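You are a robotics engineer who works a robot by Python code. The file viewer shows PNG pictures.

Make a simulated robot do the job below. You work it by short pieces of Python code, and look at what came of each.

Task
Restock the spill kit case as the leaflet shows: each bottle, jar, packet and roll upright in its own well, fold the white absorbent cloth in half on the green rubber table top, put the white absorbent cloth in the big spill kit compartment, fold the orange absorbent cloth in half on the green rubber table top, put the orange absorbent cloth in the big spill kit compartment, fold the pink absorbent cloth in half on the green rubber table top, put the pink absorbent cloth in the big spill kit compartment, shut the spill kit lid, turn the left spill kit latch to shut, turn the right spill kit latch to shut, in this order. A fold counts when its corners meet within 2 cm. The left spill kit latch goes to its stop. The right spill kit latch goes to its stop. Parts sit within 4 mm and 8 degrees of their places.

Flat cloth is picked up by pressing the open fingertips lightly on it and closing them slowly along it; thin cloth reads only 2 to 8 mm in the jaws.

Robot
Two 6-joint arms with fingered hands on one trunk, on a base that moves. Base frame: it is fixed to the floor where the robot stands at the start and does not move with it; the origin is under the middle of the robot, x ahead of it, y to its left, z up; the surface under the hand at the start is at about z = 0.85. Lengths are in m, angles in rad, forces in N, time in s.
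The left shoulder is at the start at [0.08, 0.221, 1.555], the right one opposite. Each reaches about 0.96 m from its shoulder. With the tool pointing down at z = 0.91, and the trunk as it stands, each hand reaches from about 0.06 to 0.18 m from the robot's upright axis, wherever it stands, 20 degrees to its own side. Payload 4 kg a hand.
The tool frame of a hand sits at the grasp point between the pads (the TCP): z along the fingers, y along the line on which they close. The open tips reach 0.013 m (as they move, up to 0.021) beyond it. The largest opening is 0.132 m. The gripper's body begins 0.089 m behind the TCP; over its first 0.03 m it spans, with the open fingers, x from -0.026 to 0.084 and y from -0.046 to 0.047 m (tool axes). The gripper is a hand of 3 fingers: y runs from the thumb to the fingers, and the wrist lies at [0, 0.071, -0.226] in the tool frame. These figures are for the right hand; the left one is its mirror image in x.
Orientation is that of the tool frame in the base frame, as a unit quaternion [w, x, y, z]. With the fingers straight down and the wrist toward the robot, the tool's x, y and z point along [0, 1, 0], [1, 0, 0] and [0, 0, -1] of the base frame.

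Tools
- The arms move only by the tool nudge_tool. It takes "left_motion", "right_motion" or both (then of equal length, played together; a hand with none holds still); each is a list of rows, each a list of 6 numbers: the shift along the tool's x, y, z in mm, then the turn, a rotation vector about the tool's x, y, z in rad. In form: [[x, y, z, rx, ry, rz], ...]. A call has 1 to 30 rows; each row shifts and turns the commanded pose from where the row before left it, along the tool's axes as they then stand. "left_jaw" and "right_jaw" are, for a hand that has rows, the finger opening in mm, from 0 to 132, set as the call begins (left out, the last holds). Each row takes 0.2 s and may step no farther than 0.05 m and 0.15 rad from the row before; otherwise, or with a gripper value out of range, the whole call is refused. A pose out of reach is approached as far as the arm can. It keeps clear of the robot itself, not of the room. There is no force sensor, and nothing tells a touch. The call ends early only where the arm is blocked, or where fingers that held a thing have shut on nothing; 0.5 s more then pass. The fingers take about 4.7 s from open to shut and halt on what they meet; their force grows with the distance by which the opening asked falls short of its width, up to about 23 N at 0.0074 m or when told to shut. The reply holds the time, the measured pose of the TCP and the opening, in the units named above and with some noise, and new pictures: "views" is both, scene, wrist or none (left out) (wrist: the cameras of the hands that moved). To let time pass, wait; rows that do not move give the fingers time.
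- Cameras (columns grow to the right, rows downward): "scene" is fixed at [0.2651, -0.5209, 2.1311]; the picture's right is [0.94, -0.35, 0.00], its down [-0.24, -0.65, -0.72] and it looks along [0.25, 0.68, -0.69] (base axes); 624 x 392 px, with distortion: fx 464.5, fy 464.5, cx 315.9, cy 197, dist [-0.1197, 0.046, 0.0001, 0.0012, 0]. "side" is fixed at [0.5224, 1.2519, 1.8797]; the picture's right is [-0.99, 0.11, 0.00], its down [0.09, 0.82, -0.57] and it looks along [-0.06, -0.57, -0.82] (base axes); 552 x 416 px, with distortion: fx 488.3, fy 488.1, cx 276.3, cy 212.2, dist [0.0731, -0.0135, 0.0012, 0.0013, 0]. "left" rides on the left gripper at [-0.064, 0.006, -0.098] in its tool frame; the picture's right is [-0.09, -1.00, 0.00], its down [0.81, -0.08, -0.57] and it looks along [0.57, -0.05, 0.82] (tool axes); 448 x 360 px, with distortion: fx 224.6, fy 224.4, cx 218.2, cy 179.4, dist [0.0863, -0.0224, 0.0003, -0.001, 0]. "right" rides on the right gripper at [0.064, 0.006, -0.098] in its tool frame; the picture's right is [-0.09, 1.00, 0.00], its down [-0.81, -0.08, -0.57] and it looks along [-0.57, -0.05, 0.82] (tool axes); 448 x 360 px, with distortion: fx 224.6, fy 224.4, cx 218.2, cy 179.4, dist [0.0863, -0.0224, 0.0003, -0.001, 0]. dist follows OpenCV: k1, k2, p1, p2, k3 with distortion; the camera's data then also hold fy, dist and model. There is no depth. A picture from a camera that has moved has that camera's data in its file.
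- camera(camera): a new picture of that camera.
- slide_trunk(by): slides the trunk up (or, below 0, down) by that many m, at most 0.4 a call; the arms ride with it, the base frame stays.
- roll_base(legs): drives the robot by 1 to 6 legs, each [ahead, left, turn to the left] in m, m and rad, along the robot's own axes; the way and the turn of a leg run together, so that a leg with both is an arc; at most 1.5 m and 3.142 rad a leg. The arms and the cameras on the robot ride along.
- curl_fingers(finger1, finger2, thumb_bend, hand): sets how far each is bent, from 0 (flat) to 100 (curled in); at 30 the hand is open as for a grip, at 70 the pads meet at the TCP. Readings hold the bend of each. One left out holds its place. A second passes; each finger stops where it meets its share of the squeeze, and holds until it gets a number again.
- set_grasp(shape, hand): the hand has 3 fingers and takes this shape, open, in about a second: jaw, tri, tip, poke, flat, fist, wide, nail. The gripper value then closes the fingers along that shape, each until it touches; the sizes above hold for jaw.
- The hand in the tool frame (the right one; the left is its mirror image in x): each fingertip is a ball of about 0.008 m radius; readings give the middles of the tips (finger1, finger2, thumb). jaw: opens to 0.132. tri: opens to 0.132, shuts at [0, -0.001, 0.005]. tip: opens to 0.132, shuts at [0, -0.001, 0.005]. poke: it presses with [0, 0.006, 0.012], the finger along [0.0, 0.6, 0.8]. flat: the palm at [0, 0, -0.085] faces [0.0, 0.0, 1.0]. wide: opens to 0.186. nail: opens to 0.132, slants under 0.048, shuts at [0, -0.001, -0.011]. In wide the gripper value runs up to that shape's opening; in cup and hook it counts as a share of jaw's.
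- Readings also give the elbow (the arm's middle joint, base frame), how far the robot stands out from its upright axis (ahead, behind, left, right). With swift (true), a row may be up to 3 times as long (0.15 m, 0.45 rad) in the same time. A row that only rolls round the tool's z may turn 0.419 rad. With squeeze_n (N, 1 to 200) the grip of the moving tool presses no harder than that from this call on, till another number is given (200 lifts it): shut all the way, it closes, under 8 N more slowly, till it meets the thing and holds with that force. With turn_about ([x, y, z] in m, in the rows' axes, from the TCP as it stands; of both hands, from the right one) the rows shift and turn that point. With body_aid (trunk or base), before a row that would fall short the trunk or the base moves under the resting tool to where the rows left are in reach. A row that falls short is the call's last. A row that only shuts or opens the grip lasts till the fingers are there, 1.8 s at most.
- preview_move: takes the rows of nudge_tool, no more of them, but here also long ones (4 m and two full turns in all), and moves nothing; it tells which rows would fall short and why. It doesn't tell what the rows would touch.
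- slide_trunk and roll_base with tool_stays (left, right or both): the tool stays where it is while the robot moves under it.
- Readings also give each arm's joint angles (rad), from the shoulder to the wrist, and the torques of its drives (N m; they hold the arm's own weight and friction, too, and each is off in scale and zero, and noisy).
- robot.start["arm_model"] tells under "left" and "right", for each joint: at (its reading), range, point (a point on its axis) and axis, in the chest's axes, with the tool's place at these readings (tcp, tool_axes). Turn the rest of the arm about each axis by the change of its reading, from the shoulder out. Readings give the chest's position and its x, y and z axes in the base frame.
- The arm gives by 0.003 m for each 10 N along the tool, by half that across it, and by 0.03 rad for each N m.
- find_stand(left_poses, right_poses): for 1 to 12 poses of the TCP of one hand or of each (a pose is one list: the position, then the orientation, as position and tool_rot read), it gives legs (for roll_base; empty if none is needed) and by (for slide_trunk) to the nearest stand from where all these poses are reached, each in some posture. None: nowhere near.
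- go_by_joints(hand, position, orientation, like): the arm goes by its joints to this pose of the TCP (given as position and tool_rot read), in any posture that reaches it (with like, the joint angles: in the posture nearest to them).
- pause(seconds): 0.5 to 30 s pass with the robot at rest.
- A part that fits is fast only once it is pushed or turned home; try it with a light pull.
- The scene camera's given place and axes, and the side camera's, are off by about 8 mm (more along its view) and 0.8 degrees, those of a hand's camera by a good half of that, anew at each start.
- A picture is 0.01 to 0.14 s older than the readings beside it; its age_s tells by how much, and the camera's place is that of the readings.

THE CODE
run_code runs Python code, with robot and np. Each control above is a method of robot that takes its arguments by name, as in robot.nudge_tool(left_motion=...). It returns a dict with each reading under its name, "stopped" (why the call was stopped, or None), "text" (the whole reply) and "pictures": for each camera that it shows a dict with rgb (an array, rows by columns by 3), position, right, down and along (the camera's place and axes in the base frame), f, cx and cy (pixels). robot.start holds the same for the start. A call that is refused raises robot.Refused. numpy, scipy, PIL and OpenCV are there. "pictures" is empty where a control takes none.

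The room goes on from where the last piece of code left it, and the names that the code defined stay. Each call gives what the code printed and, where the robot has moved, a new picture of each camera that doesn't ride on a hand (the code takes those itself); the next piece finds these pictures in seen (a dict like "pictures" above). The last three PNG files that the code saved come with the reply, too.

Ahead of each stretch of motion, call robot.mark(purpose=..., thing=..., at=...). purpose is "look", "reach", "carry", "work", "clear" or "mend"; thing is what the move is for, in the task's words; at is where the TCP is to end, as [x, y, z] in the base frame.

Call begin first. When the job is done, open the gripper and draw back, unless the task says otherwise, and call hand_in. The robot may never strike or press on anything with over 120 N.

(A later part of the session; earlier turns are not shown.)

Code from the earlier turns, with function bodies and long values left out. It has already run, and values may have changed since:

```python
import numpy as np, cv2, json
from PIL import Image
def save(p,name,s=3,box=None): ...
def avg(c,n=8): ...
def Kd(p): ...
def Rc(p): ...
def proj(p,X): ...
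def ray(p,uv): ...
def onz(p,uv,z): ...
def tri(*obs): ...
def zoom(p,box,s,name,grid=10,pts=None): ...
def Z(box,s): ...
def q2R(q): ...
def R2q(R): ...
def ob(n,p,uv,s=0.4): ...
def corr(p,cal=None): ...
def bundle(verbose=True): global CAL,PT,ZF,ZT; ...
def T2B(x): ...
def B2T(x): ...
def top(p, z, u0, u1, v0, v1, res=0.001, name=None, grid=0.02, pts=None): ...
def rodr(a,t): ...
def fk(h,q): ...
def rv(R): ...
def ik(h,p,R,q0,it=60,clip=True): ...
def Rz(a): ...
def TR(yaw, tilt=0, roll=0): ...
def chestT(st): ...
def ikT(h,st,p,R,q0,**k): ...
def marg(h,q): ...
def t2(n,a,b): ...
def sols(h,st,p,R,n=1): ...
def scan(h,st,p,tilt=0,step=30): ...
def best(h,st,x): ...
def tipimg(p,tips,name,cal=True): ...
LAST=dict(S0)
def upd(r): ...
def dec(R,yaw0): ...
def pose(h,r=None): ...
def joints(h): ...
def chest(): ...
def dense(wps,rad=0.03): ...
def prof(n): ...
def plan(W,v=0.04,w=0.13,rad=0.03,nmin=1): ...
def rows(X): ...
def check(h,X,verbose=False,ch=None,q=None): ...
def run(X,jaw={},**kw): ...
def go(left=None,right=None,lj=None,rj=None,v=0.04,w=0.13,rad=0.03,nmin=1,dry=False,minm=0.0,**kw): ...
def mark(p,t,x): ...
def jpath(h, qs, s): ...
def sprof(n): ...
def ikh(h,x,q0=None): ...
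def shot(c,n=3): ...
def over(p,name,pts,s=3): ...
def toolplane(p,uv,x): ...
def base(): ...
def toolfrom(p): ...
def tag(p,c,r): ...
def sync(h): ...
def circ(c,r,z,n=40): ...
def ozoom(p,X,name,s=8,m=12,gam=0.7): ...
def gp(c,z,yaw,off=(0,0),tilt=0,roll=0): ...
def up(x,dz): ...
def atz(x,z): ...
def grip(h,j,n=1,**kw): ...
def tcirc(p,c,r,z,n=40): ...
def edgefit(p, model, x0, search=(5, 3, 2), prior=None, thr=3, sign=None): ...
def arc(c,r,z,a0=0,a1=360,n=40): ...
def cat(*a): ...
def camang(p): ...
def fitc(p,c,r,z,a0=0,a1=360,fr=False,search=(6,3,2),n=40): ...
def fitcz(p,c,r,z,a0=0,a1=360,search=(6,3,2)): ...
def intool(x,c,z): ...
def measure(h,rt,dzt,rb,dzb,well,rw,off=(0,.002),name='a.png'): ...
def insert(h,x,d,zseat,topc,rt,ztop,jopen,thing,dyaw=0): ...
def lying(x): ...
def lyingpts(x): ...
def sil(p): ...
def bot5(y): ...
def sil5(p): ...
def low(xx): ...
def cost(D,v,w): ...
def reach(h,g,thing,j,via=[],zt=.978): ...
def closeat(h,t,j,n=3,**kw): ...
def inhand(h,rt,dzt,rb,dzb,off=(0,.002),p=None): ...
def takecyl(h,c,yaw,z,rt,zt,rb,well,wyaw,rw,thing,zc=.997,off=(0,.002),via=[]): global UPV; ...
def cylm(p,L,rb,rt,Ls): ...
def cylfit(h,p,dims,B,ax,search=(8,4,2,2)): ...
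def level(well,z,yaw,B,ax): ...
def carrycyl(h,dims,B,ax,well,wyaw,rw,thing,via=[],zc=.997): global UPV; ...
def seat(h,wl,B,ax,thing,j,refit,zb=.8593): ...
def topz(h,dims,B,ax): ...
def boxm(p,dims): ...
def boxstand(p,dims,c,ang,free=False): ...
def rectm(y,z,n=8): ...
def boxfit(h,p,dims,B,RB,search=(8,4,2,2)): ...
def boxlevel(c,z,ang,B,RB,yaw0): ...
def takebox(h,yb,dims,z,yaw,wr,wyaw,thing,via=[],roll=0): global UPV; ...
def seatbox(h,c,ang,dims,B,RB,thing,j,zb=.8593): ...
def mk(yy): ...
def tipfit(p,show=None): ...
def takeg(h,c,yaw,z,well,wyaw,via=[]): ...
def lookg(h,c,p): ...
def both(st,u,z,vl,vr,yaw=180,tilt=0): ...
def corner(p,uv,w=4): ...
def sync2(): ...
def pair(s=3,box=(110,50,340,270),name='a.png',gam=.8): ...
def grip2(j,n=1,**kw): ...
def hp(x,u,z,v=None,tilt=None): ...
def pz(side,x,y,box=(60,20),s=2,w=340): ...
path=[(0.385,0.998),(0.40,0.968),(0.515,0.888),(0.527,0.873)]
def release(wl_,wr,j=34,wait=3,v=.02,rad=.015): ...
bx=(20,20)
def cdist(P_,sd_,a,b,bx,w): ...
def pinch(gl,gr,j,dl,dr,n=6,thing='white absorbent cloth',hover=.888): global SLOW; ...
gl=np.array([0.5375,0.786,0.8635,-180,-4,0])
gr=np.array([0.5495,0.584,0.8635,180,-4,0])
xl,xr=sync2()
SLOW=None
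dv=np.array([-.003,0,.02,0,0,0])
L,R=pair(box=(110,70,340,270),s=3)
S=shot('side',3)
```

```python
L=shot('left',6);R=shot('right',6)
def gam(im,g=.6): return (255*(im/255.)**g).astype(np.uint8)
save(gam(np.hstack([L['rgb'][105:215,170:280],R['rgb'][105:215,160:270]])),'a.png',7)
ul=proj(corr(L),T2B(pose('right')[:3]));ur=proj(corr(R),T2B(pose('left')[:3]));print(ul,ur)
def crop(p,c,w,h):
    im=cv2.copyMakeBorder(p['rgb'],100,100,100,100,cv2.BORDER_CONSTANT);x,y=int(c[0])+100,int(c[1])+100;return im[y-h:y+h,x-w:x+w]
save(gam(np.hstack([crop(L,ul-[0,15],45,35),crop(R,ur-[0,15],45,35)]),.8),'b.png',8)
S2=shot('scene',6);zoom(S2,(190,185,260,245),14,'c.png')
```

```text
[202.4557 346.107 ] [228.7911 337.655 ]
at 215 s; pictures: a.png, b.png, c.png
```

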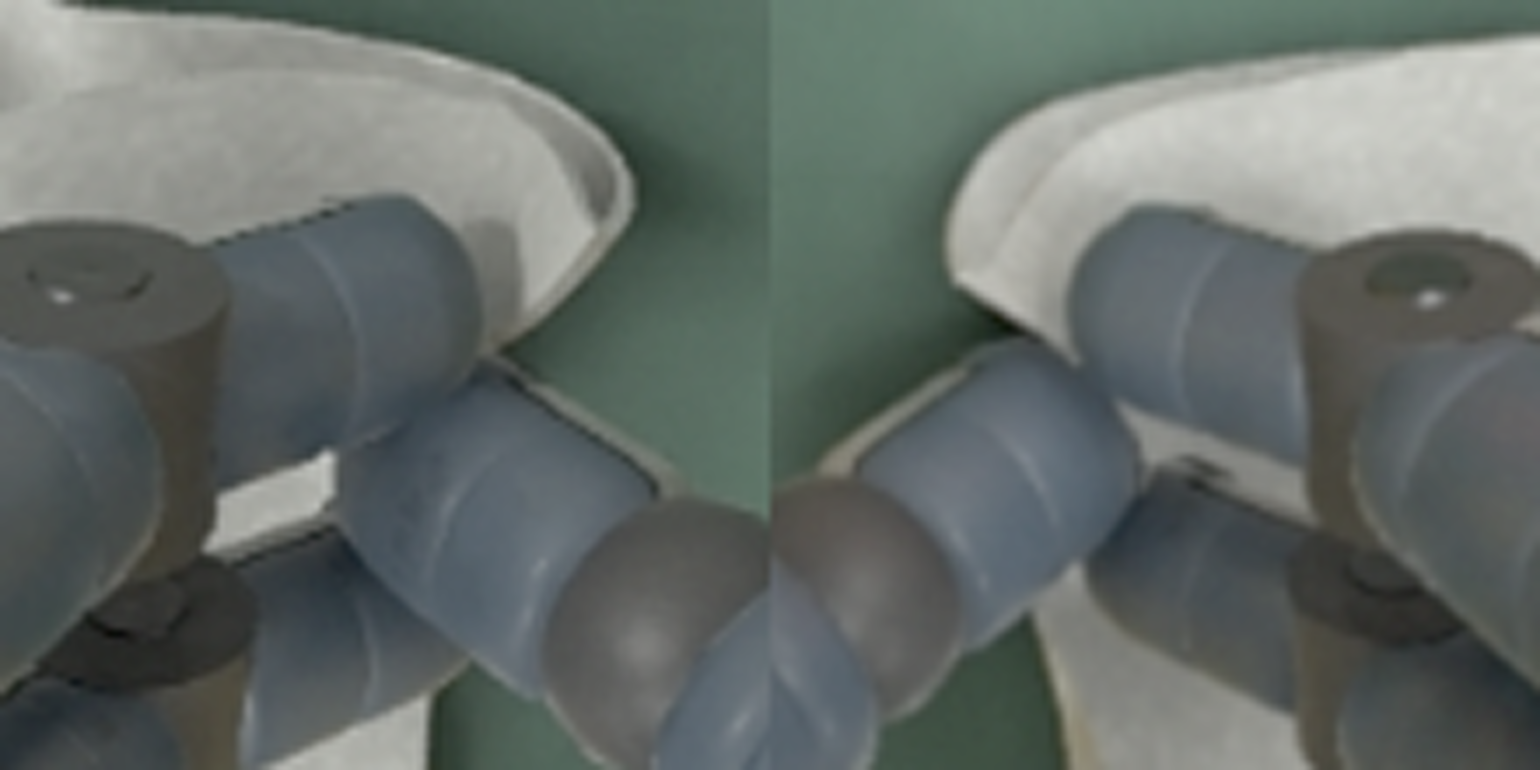

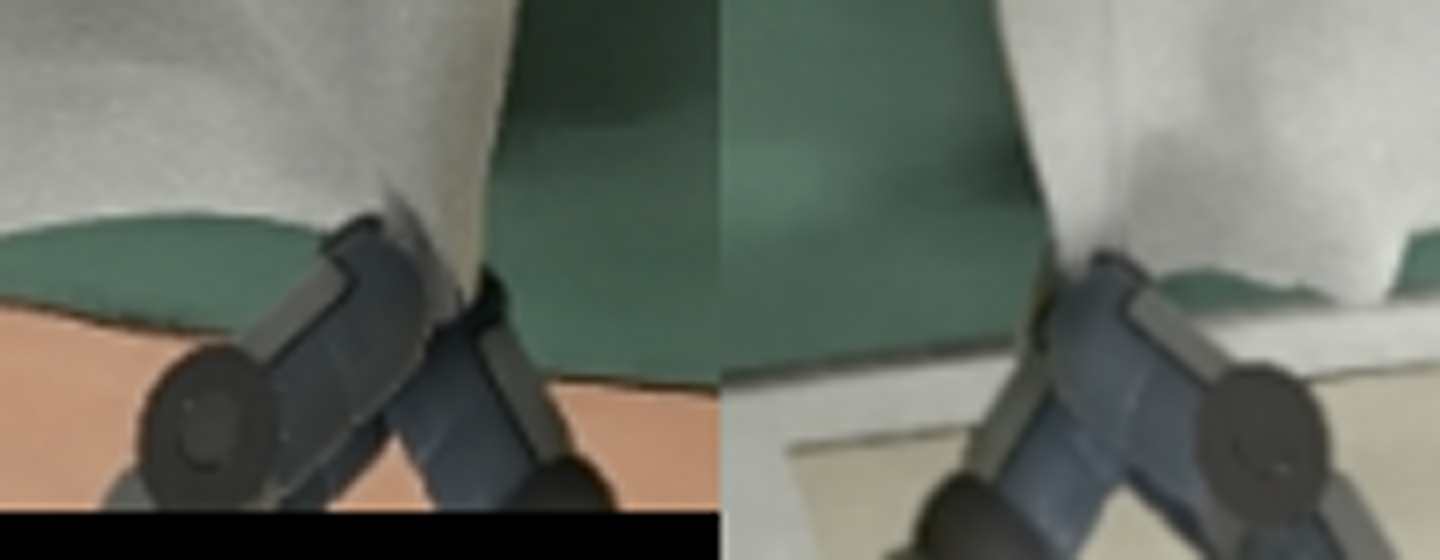

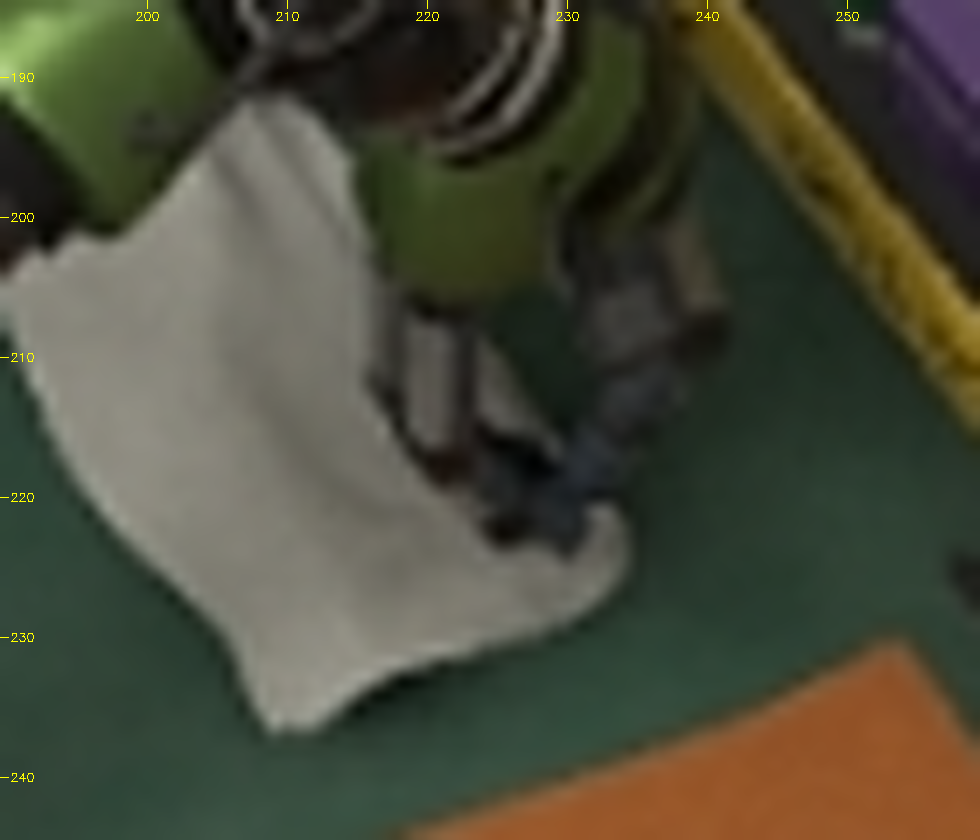

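```python
xl,xr=sync2()
def tips4(name='a.png'):
    L=shot('left',3);R=shot('right',3)
    ul=proj(corr(L),T2B(pose('right')[:3]));ur=proj(corr(R),T2B(pose('left')[:3]))
    a=cv2.resize(np.hstack([L['rgb'][105:215,170:280],R['rgb'][105:215,160:270]]),None,fx=6,fy=6,interpolation=cv2.INTER_CUBIC)
    b=cv2.resize(np.hstack([crop(L,ul-[0,22],55,35),crop(R,ur-[0,22],55,35)]),None,fx=6,fy=6,interpolation=cv2.INTER_CUBIC)
    Image.fromarray(gam(np.vstack([a,b]),.7)).save(name);return L,R
go(left=[hp(xl,.505,.93)],right=[hp(xr,.505,.93)],v=.012)
for h in('left','right'):print(LAST[h+'_fingertips'],LAST[h+'_bend'])
L,R=tips4()
```

```text
left n 6 at [   0.505     0.7853    0.9296 -180.1729   -3.7591    0.0799] err mm [-0.  -0.7 -0.4] open 0.0 t 216.8
right n 6 at [  0.5057   0.584    0.9294 180.1418  -3.8656   0.3023] err mm [ 0.7 -0.1 -0.6] open 0.0 t 216.8
[[-0.0116, 0.0032, 0.0053], [0.0115, 0.0005, 0.0048], [-0.0005, -0.0042, 0.0032]] [72.0, 73.0, 70.0]
[[0.0123, 0.0041, 0.0052], [-0.0119, 0.0017, 0.0052], [0.0005, -0.009, 0.0051]] [71.0, 72.0, 70.0]
at 217 s; pictures: scene, side, a.png
```

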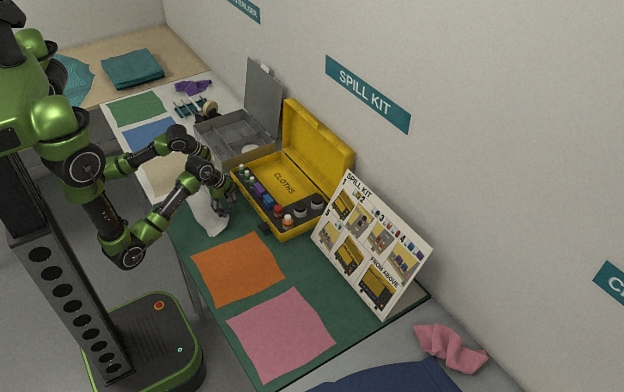

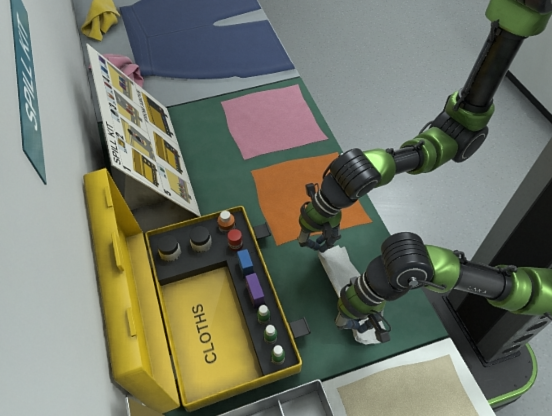

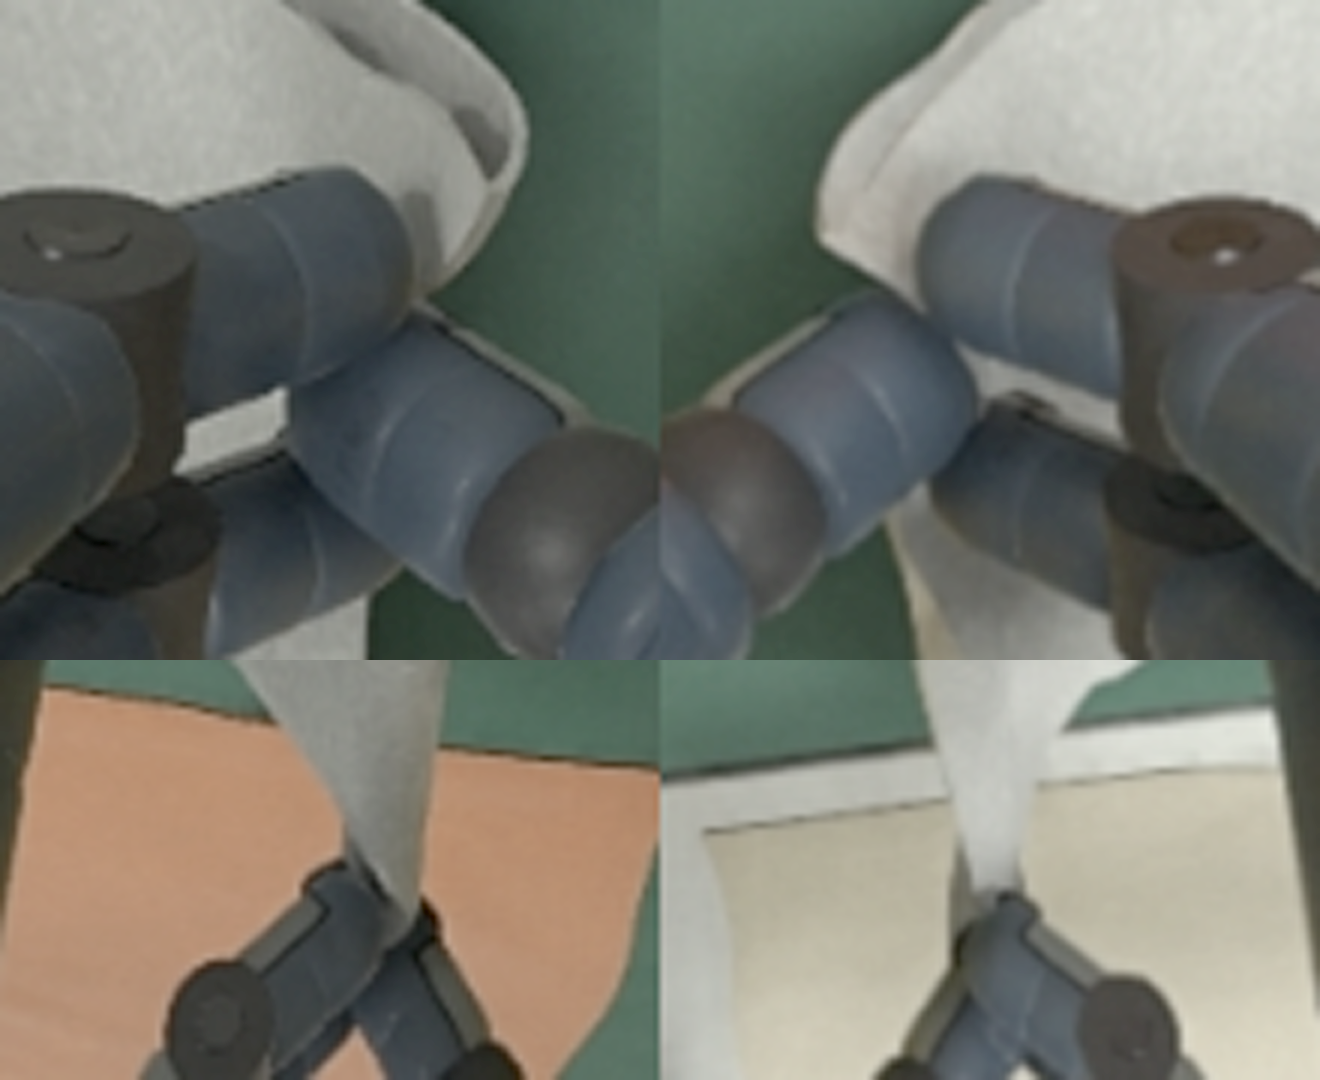

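```python
xl,xr=sync2()
VL,VR=xl[1]-.017,xr[1]-.017
def two(path,xl,xr,vl=None,vr=None):
    f=lambda x,vv:[hp(x,a[0],a[1],x[1] if vv is None else x[1]+(vv-x[1])*(a[3] if len(a)>3 else 1),a[2] if len(a)>2 else None) for a in path]
    return f(xl,vl),f(xr,vr)
wl_,wr=two([(0.52,1.09,0,.2),(0.738,1.09,0,1),(0.738,1.035,0,1)],xl,xr,VL,VR)
X=go(left=wl_,right=wr,v=.024,rad=[.07,.025],dry=True)
print(X['left'][:,[0,2]].round(3).tolist())
Xa=plan({'left':two([(0.738,1.035,0),(0.74,.995,3),(0.835,.893,22),(0.848,.878,25)],xl,xr,VL,VR)[0]});print(check('left',Xa['left']))
pv=robot.preview_move(left_motion=rows(X['left']),right_motion=rows(X['right']));print(pv['text'].split('\n')[0])
if 'every row' in pv['text']:
    mark('carry','white absorbent cloth',(.848,VL,.878))
    run(X);sync2()
    L,R=pair(box=(10,0,448,360),s=2)
    S=shot('side',3);zoom(S,(170,190,330,380),6,'b.png')
    S2=shot('scene',3);zoom(S2,(230,120,340,230),9,'c.png')
```

```text
check left 19 ((0.067, 14, 5), 0.0001, 0.1, array([-0.2462,  0.6221,  1.3786, -0.158 , -1.3206, -2.9134]))
check right 19 ((0.008, 16, 5), 0.0001, 0.1, array([-0.1773,  0.5993,  1.4198, -0.1187, -1.3314, -2.9817]))
[[0.505, 0.93], [0.506, 0.939], [0.508, 0.957], [0.51, 0.981], [0.512, 1.004], [0.514, 1.027], [0.52, 1.05], [0.533, 1.069], [0.551, 1.083], [0.574, 1.089], [0.597, 1.09], [0.62, 1.09], [0.644, 1.09], [0.667, 1.09], [0.69, 1.09], [0.714, 1.09], [0.734, 1.081], [0.738, 1.058], [0.738, 1.042], [0.738, 1.035]]
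((0.091, 7, 5), 0.0001, 0.24, array([-0.2378,  0.7226,  0.5826, -0.8677, -0.2776, -2.1905]))
every row is in reach
left n 19 at [   0.7382    0.7689    1.0344 -180.2602   -0.2678    0.2156] err mm [ 0.2  0.1 -0.6] open 0.0 t 221.2
right n 19 at [  0.7399   0.566    1.0345 180.2231  -0.34     0.1248] err mm [ 1.9 -1.5 -0.5] open 0.0 t 221.2
at 222 s; pictures: scene, side, a.png, b.png, c.png
```

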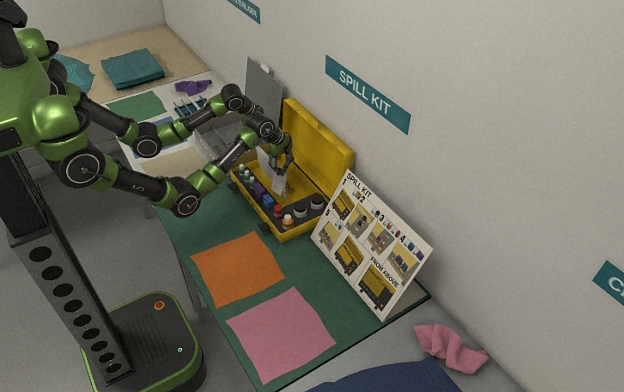

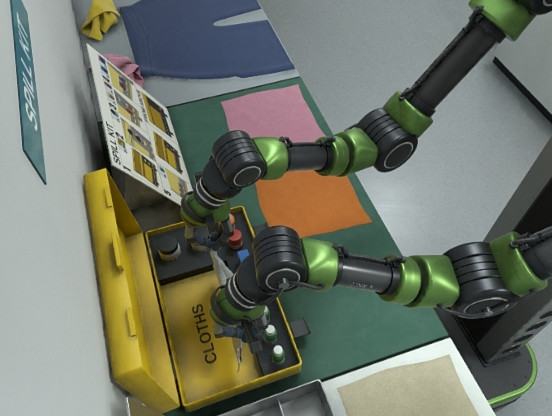

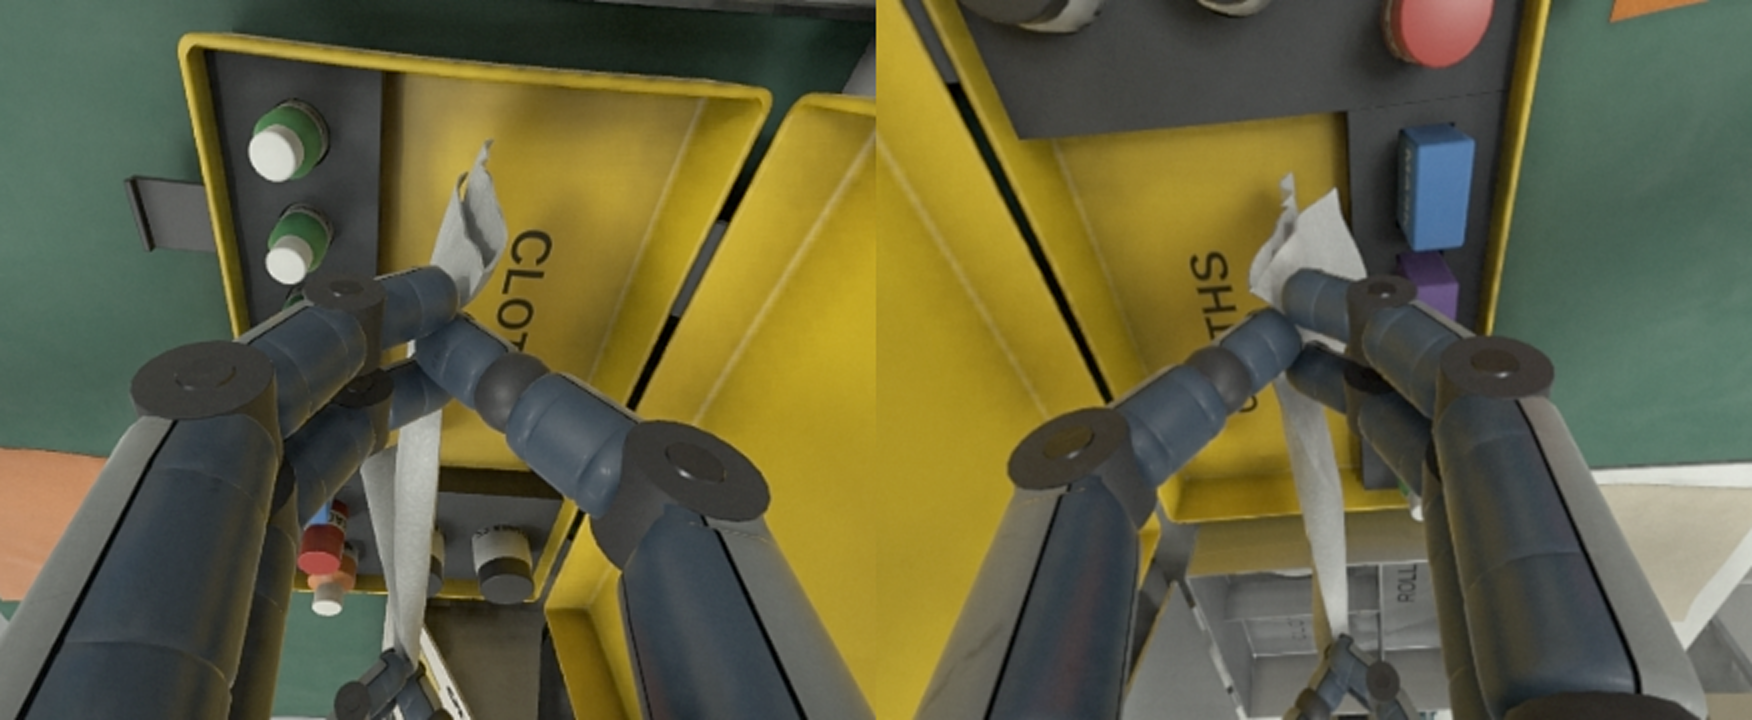

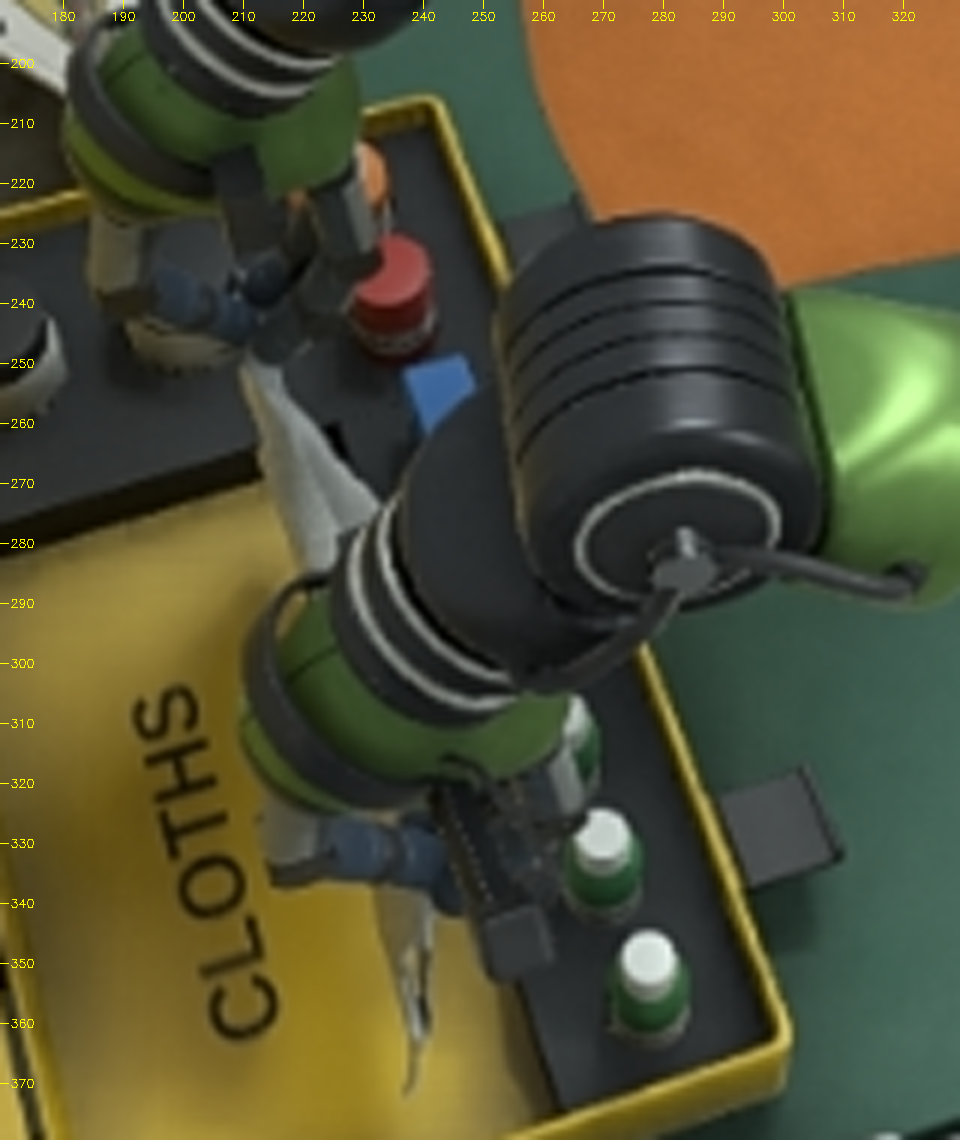

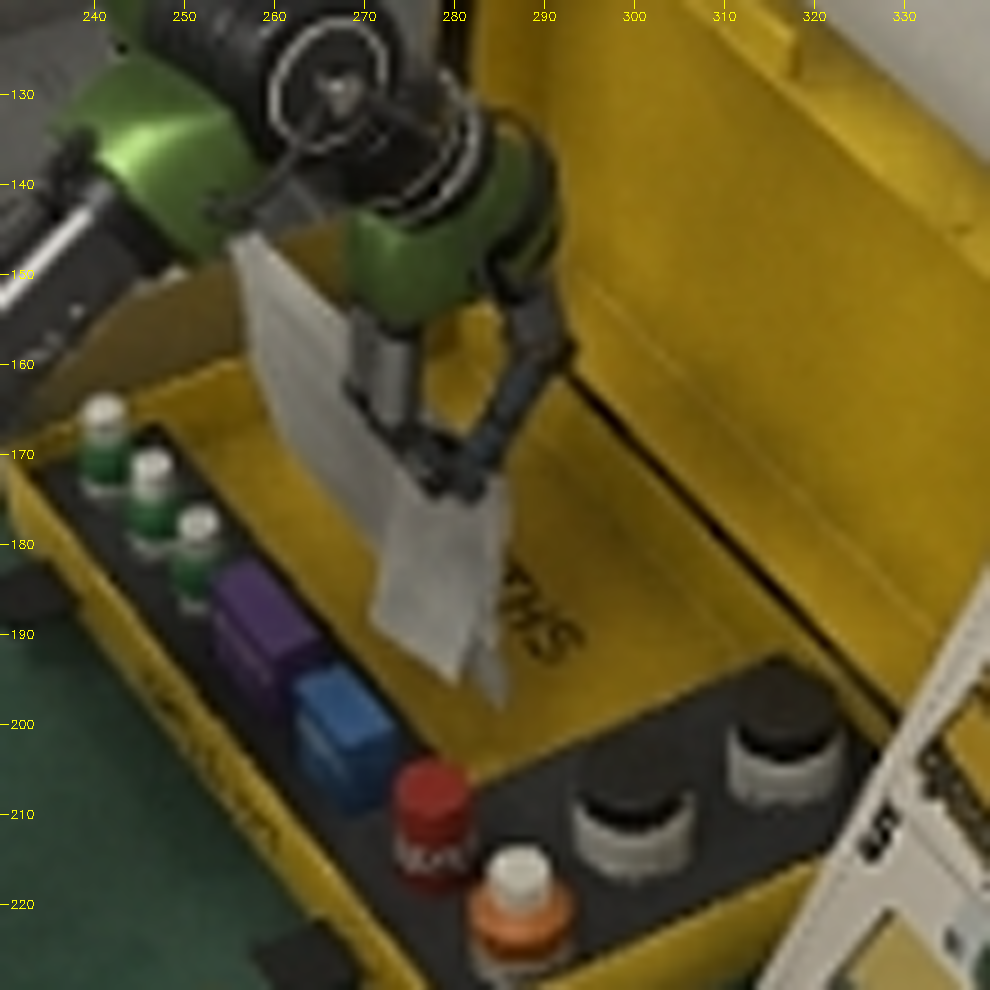

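```python
xl,xr=sync2();print(xl,xr)
print(joints('left'),joints('right'))
L,R=pair(box=(10,0,448,360),s=2)
S=shot('side',4);S2=shot('scene',4)
zoom(S,(170,190,340,400),5,'b.png');zoom(S2,(230,100,380,230),7,'c.png')
for tl in (18,22,25):
    wl,wr=two([(0.74,0.995,3),(0.835,0.893,tl-3),(0.848,0.878,tl)],xl,xr)
    print(tl);X=go(left=wl,right=wr,v=.018,dry=True)
```

```text
[   0.7382    0.7685    1.0344 -180.2348   -0.2694    0.0566] [  0.7383   0.5664   1.0347 180.2352  -0.3993  -0.085 ]
[-0.251  0.614  1.401 -0.159 -1.335 -2.911] [-0.169  0.593  1.438 -0.112 -1.346 -2.988]
18
check left 13 ((0.092, 1, 5), 0.0001, 0.14, array([-0.2301,  0.8186,  0.4604, -0.6104, -0.334 , -2.4341]))
check right 13 ((0.02, 1, 5), 0.0001, 0.12, array([-0.1609,  0.7503,  0.592 , -0.3875, -0.3592, -2.6941]))
22
check left 13 ((0.092, 1, 5), 0.0001, 0.14, array([-0.2349,  0.7464,  0.5673, -0.7061, -0.313 , -2.3477]))
check right 13 ((0.02, 1, 5), 0.0001, 0.11, array([-0.1643,  0.6917,  0.6695, -0.4712, -0.316 , -2.6161]))
25
check left 13 ((0.092, 1, 5), 0.0001, 0.17, array([-0.2386,  0.7067,  0.6158, -0.8273, -0.2875, -2.2322]))
check right 13 ((0.02, 1, 5), 0.0001, 0.12, array([-0.1668,  0.6557,  0.7097, -0.5675, -0.2767, -2.5235]))
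at 222 s; pictures: a.png, b.png, c.png
```

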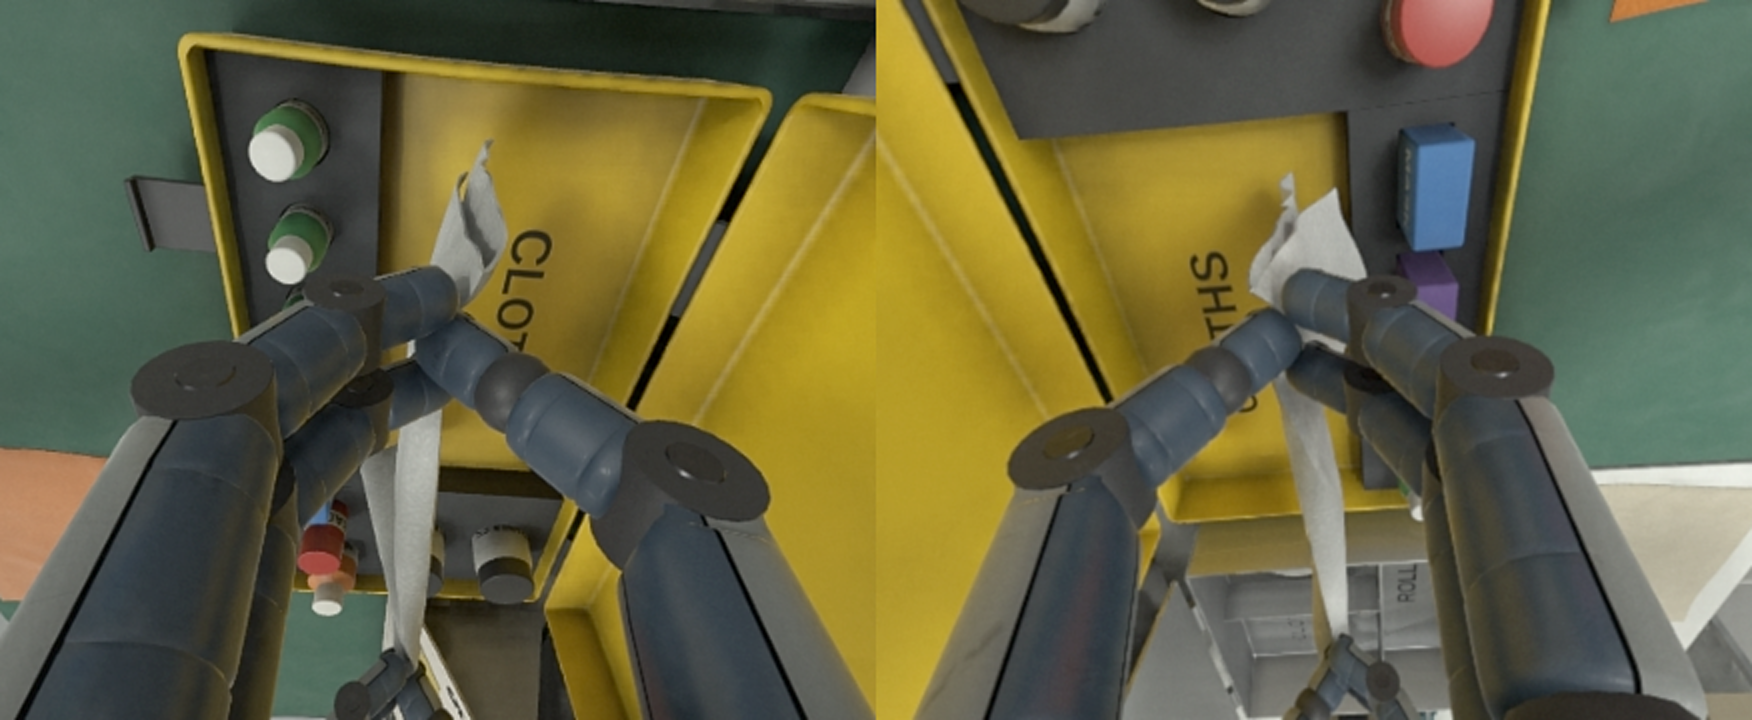

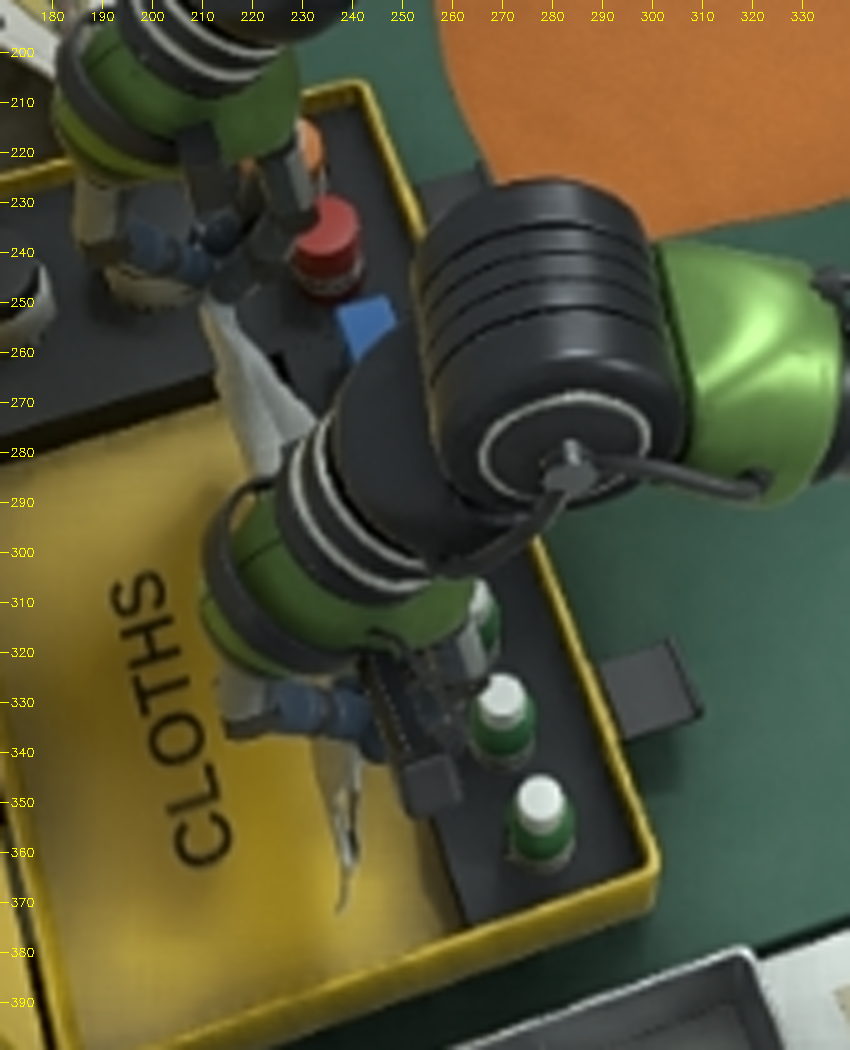

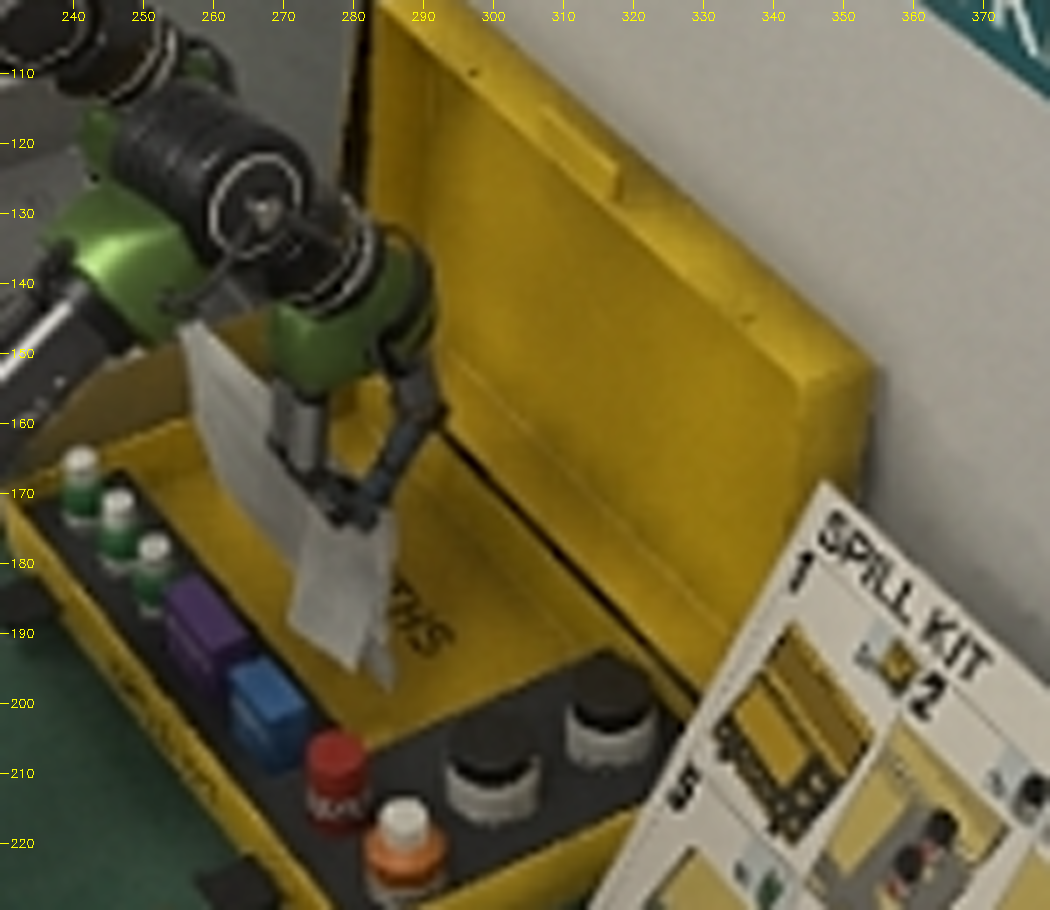

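```python
zs=Z((170,190),5);zc=Z((230,100),7)
P=lambda s,x,y:pz(s,x,y,box=(10,0),w=438)
def T(*o):
    X,e=tri(*[(corr(p),uv) for p,uv in o]);return np.round(B2T(X),4),e
print('R far',T((R,P('R',1288,174)),(S2,zc(390,690))))
print('R near',T((R,P('R',1337,188)),(S2,zc(356,671))))
print('R near bulge',T((R,P('R',1365,268)),(S2,zc(288,622))))
print('L far',T((L,P('L',490,141)),(S,zs(342,912))))
print('L near',T((L,P('L',466,172)),(S,zs(352,870))))
zoom(L,(210,55,290,165),9,'a.png');zoom(S,(220,330,260,380),18,'b.png');zoom(R,(170,70,260,160),10,'c.png')
```

```text
R far (array([0.7447, 0.5536, 0.8999]), [0.1, 0.1])
R near (array([0.7231, 0.5545, 0.9252]), [1.7, 1.7])
R near bulge (array([0.7087, 0.593 , 0.9357]), [3.4, 3.4])
L far (array([0.7612, 0.7972, 0.916 ]), [0.6, 0.6])
L near (array([0.7527, 0.7855, 0.9223]), [0.0, 0.0])
at 222 s; pictures: a.png, b.png, c.png
```

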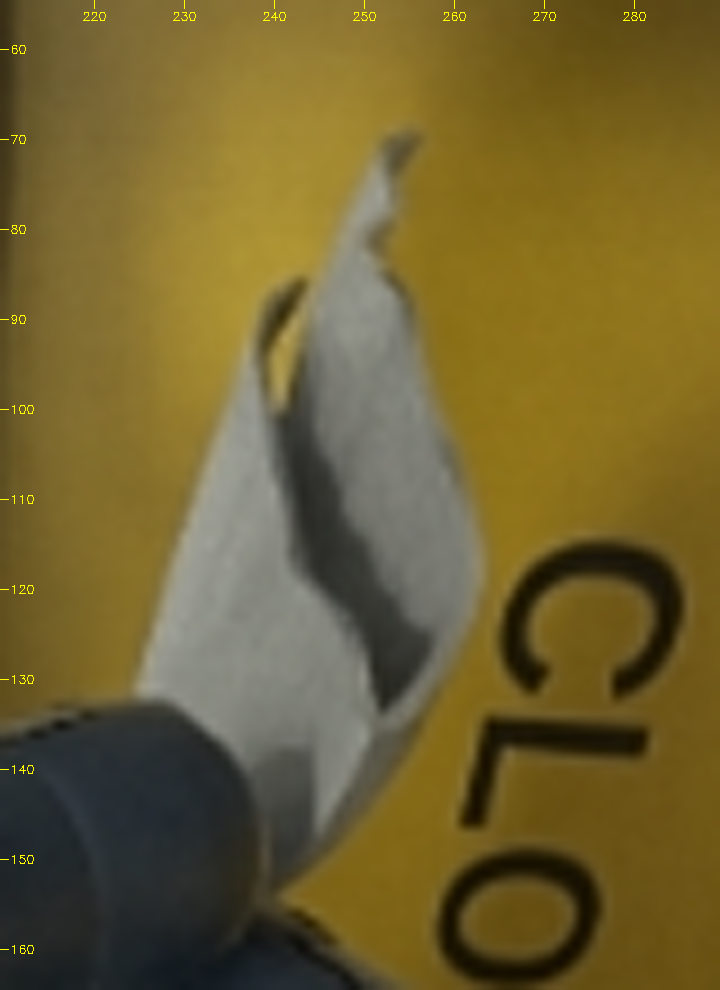

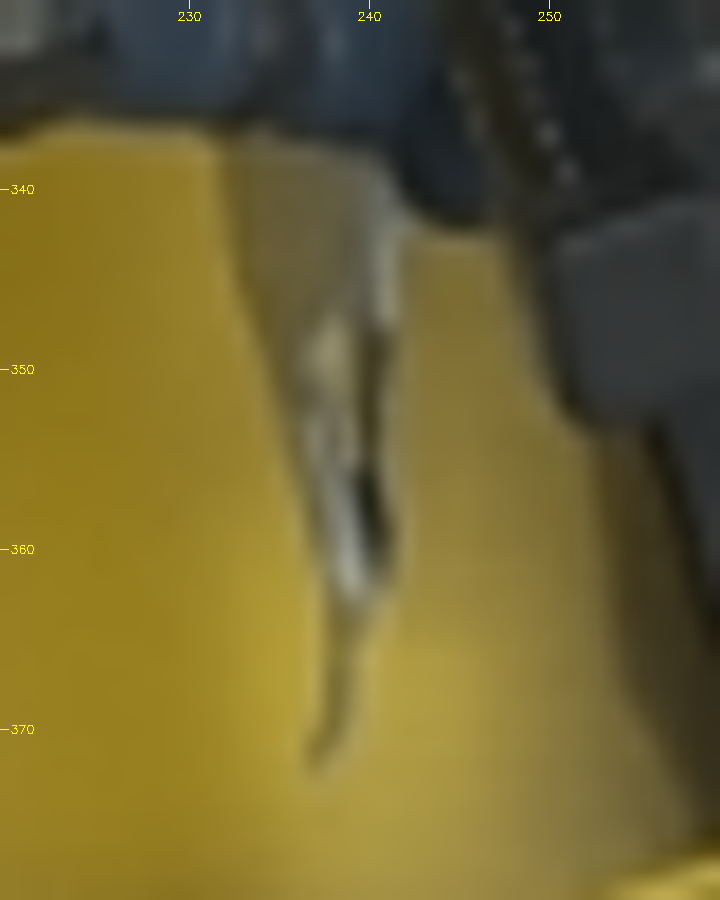

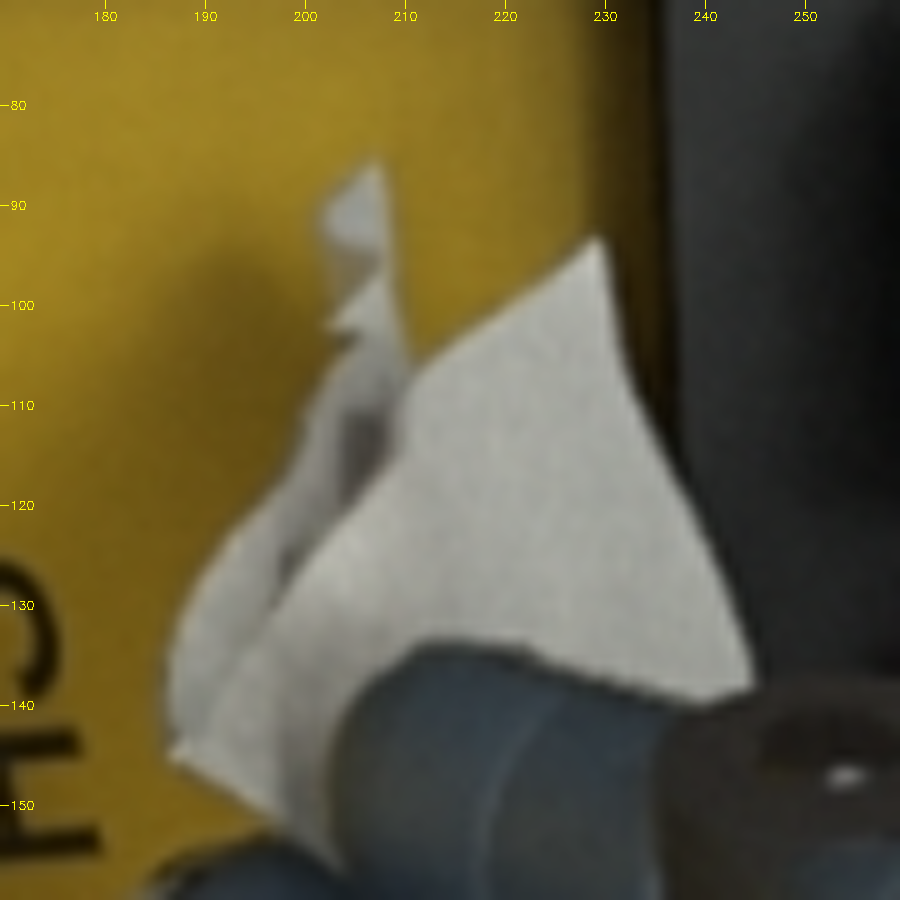

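```python
wl,wr=two([(0.729,0.996,3),(0.829,0.893,19),(0.842,0.878,22)],xl,xr,0.7675,0.5655)
wr[0][3]=178.5
X=go(left=wl,right=wr,v=.016,rad=.012,dry=True)
rw={h:rows(X[h]) for h in X}
print(robot.preview_move(left_motion=rw['left'],right_motion=rw['right'])['text'][:600])
```

```text
check left 15 ((0.092, 1, 5), 0.0001, 0.11, array([-0.2388,  0.71  ,  0.6349, -0.6561, -0.3398, -2.3995]))
check right 15 ((0.024, 1, 5), 0.0001, 0.1, array([-0.1645,  0.659 ,  0.7284, -0.4379, -0.3397, -2.6512]))
every row is in reach
left fingertips at the last pose, as now bent (base frame): [[0.651, 0.945, 0.873], [0.658, 0.922, 0.875], [0.659, 0.935, 0.878]]
right fingertips at the last pose, as now bent (base frame): [[0.702, 0.721, 0.873], [0.698, 0.745, 0.873], [0.711, 0.736, 0.877]]
at 222 s; pictures: scene, side
```

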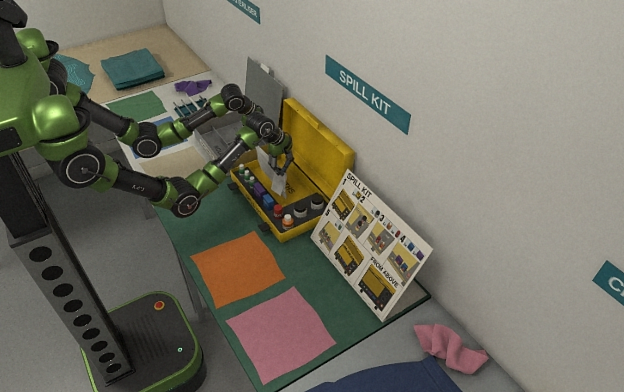

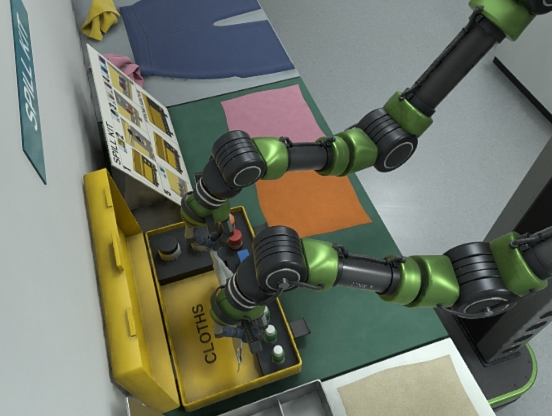

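```python
mark('carry','white absorbent cloth',wl[-1])
r=run(X)
xl,xr=sync2();print(xl,xr)
L,R=pair(box=(10,0,448,360),s=2)
S=shot('side',4);S2=shot('scene',4)
zoom(S,(140,190,320,410),5,'b.png');zoom(S2,(220,110,370,240),7,'c.png')
```

```text
left n 15 at [   0.842     0.7672    0.8781 -180.2214   21.8523    0.3244] err mm [ 0.  -0.3  0.1] open 0.0 t 225.7
right n 15 at [  0.8443   0.5646   0.8785 180.1789  22.3985   0.129 ] err mm [ 2.3 -0.9  0.5] open 0.0 t 225.7
[   0.8427    0.7677    0.8777 -180.2328   21.8964    0.1807] [  0.8434   0.5653   0.8786 180.1301  22.3682   0.0092]
at 227 s; pictures: scene, side, a.png, b.png, c.png
```

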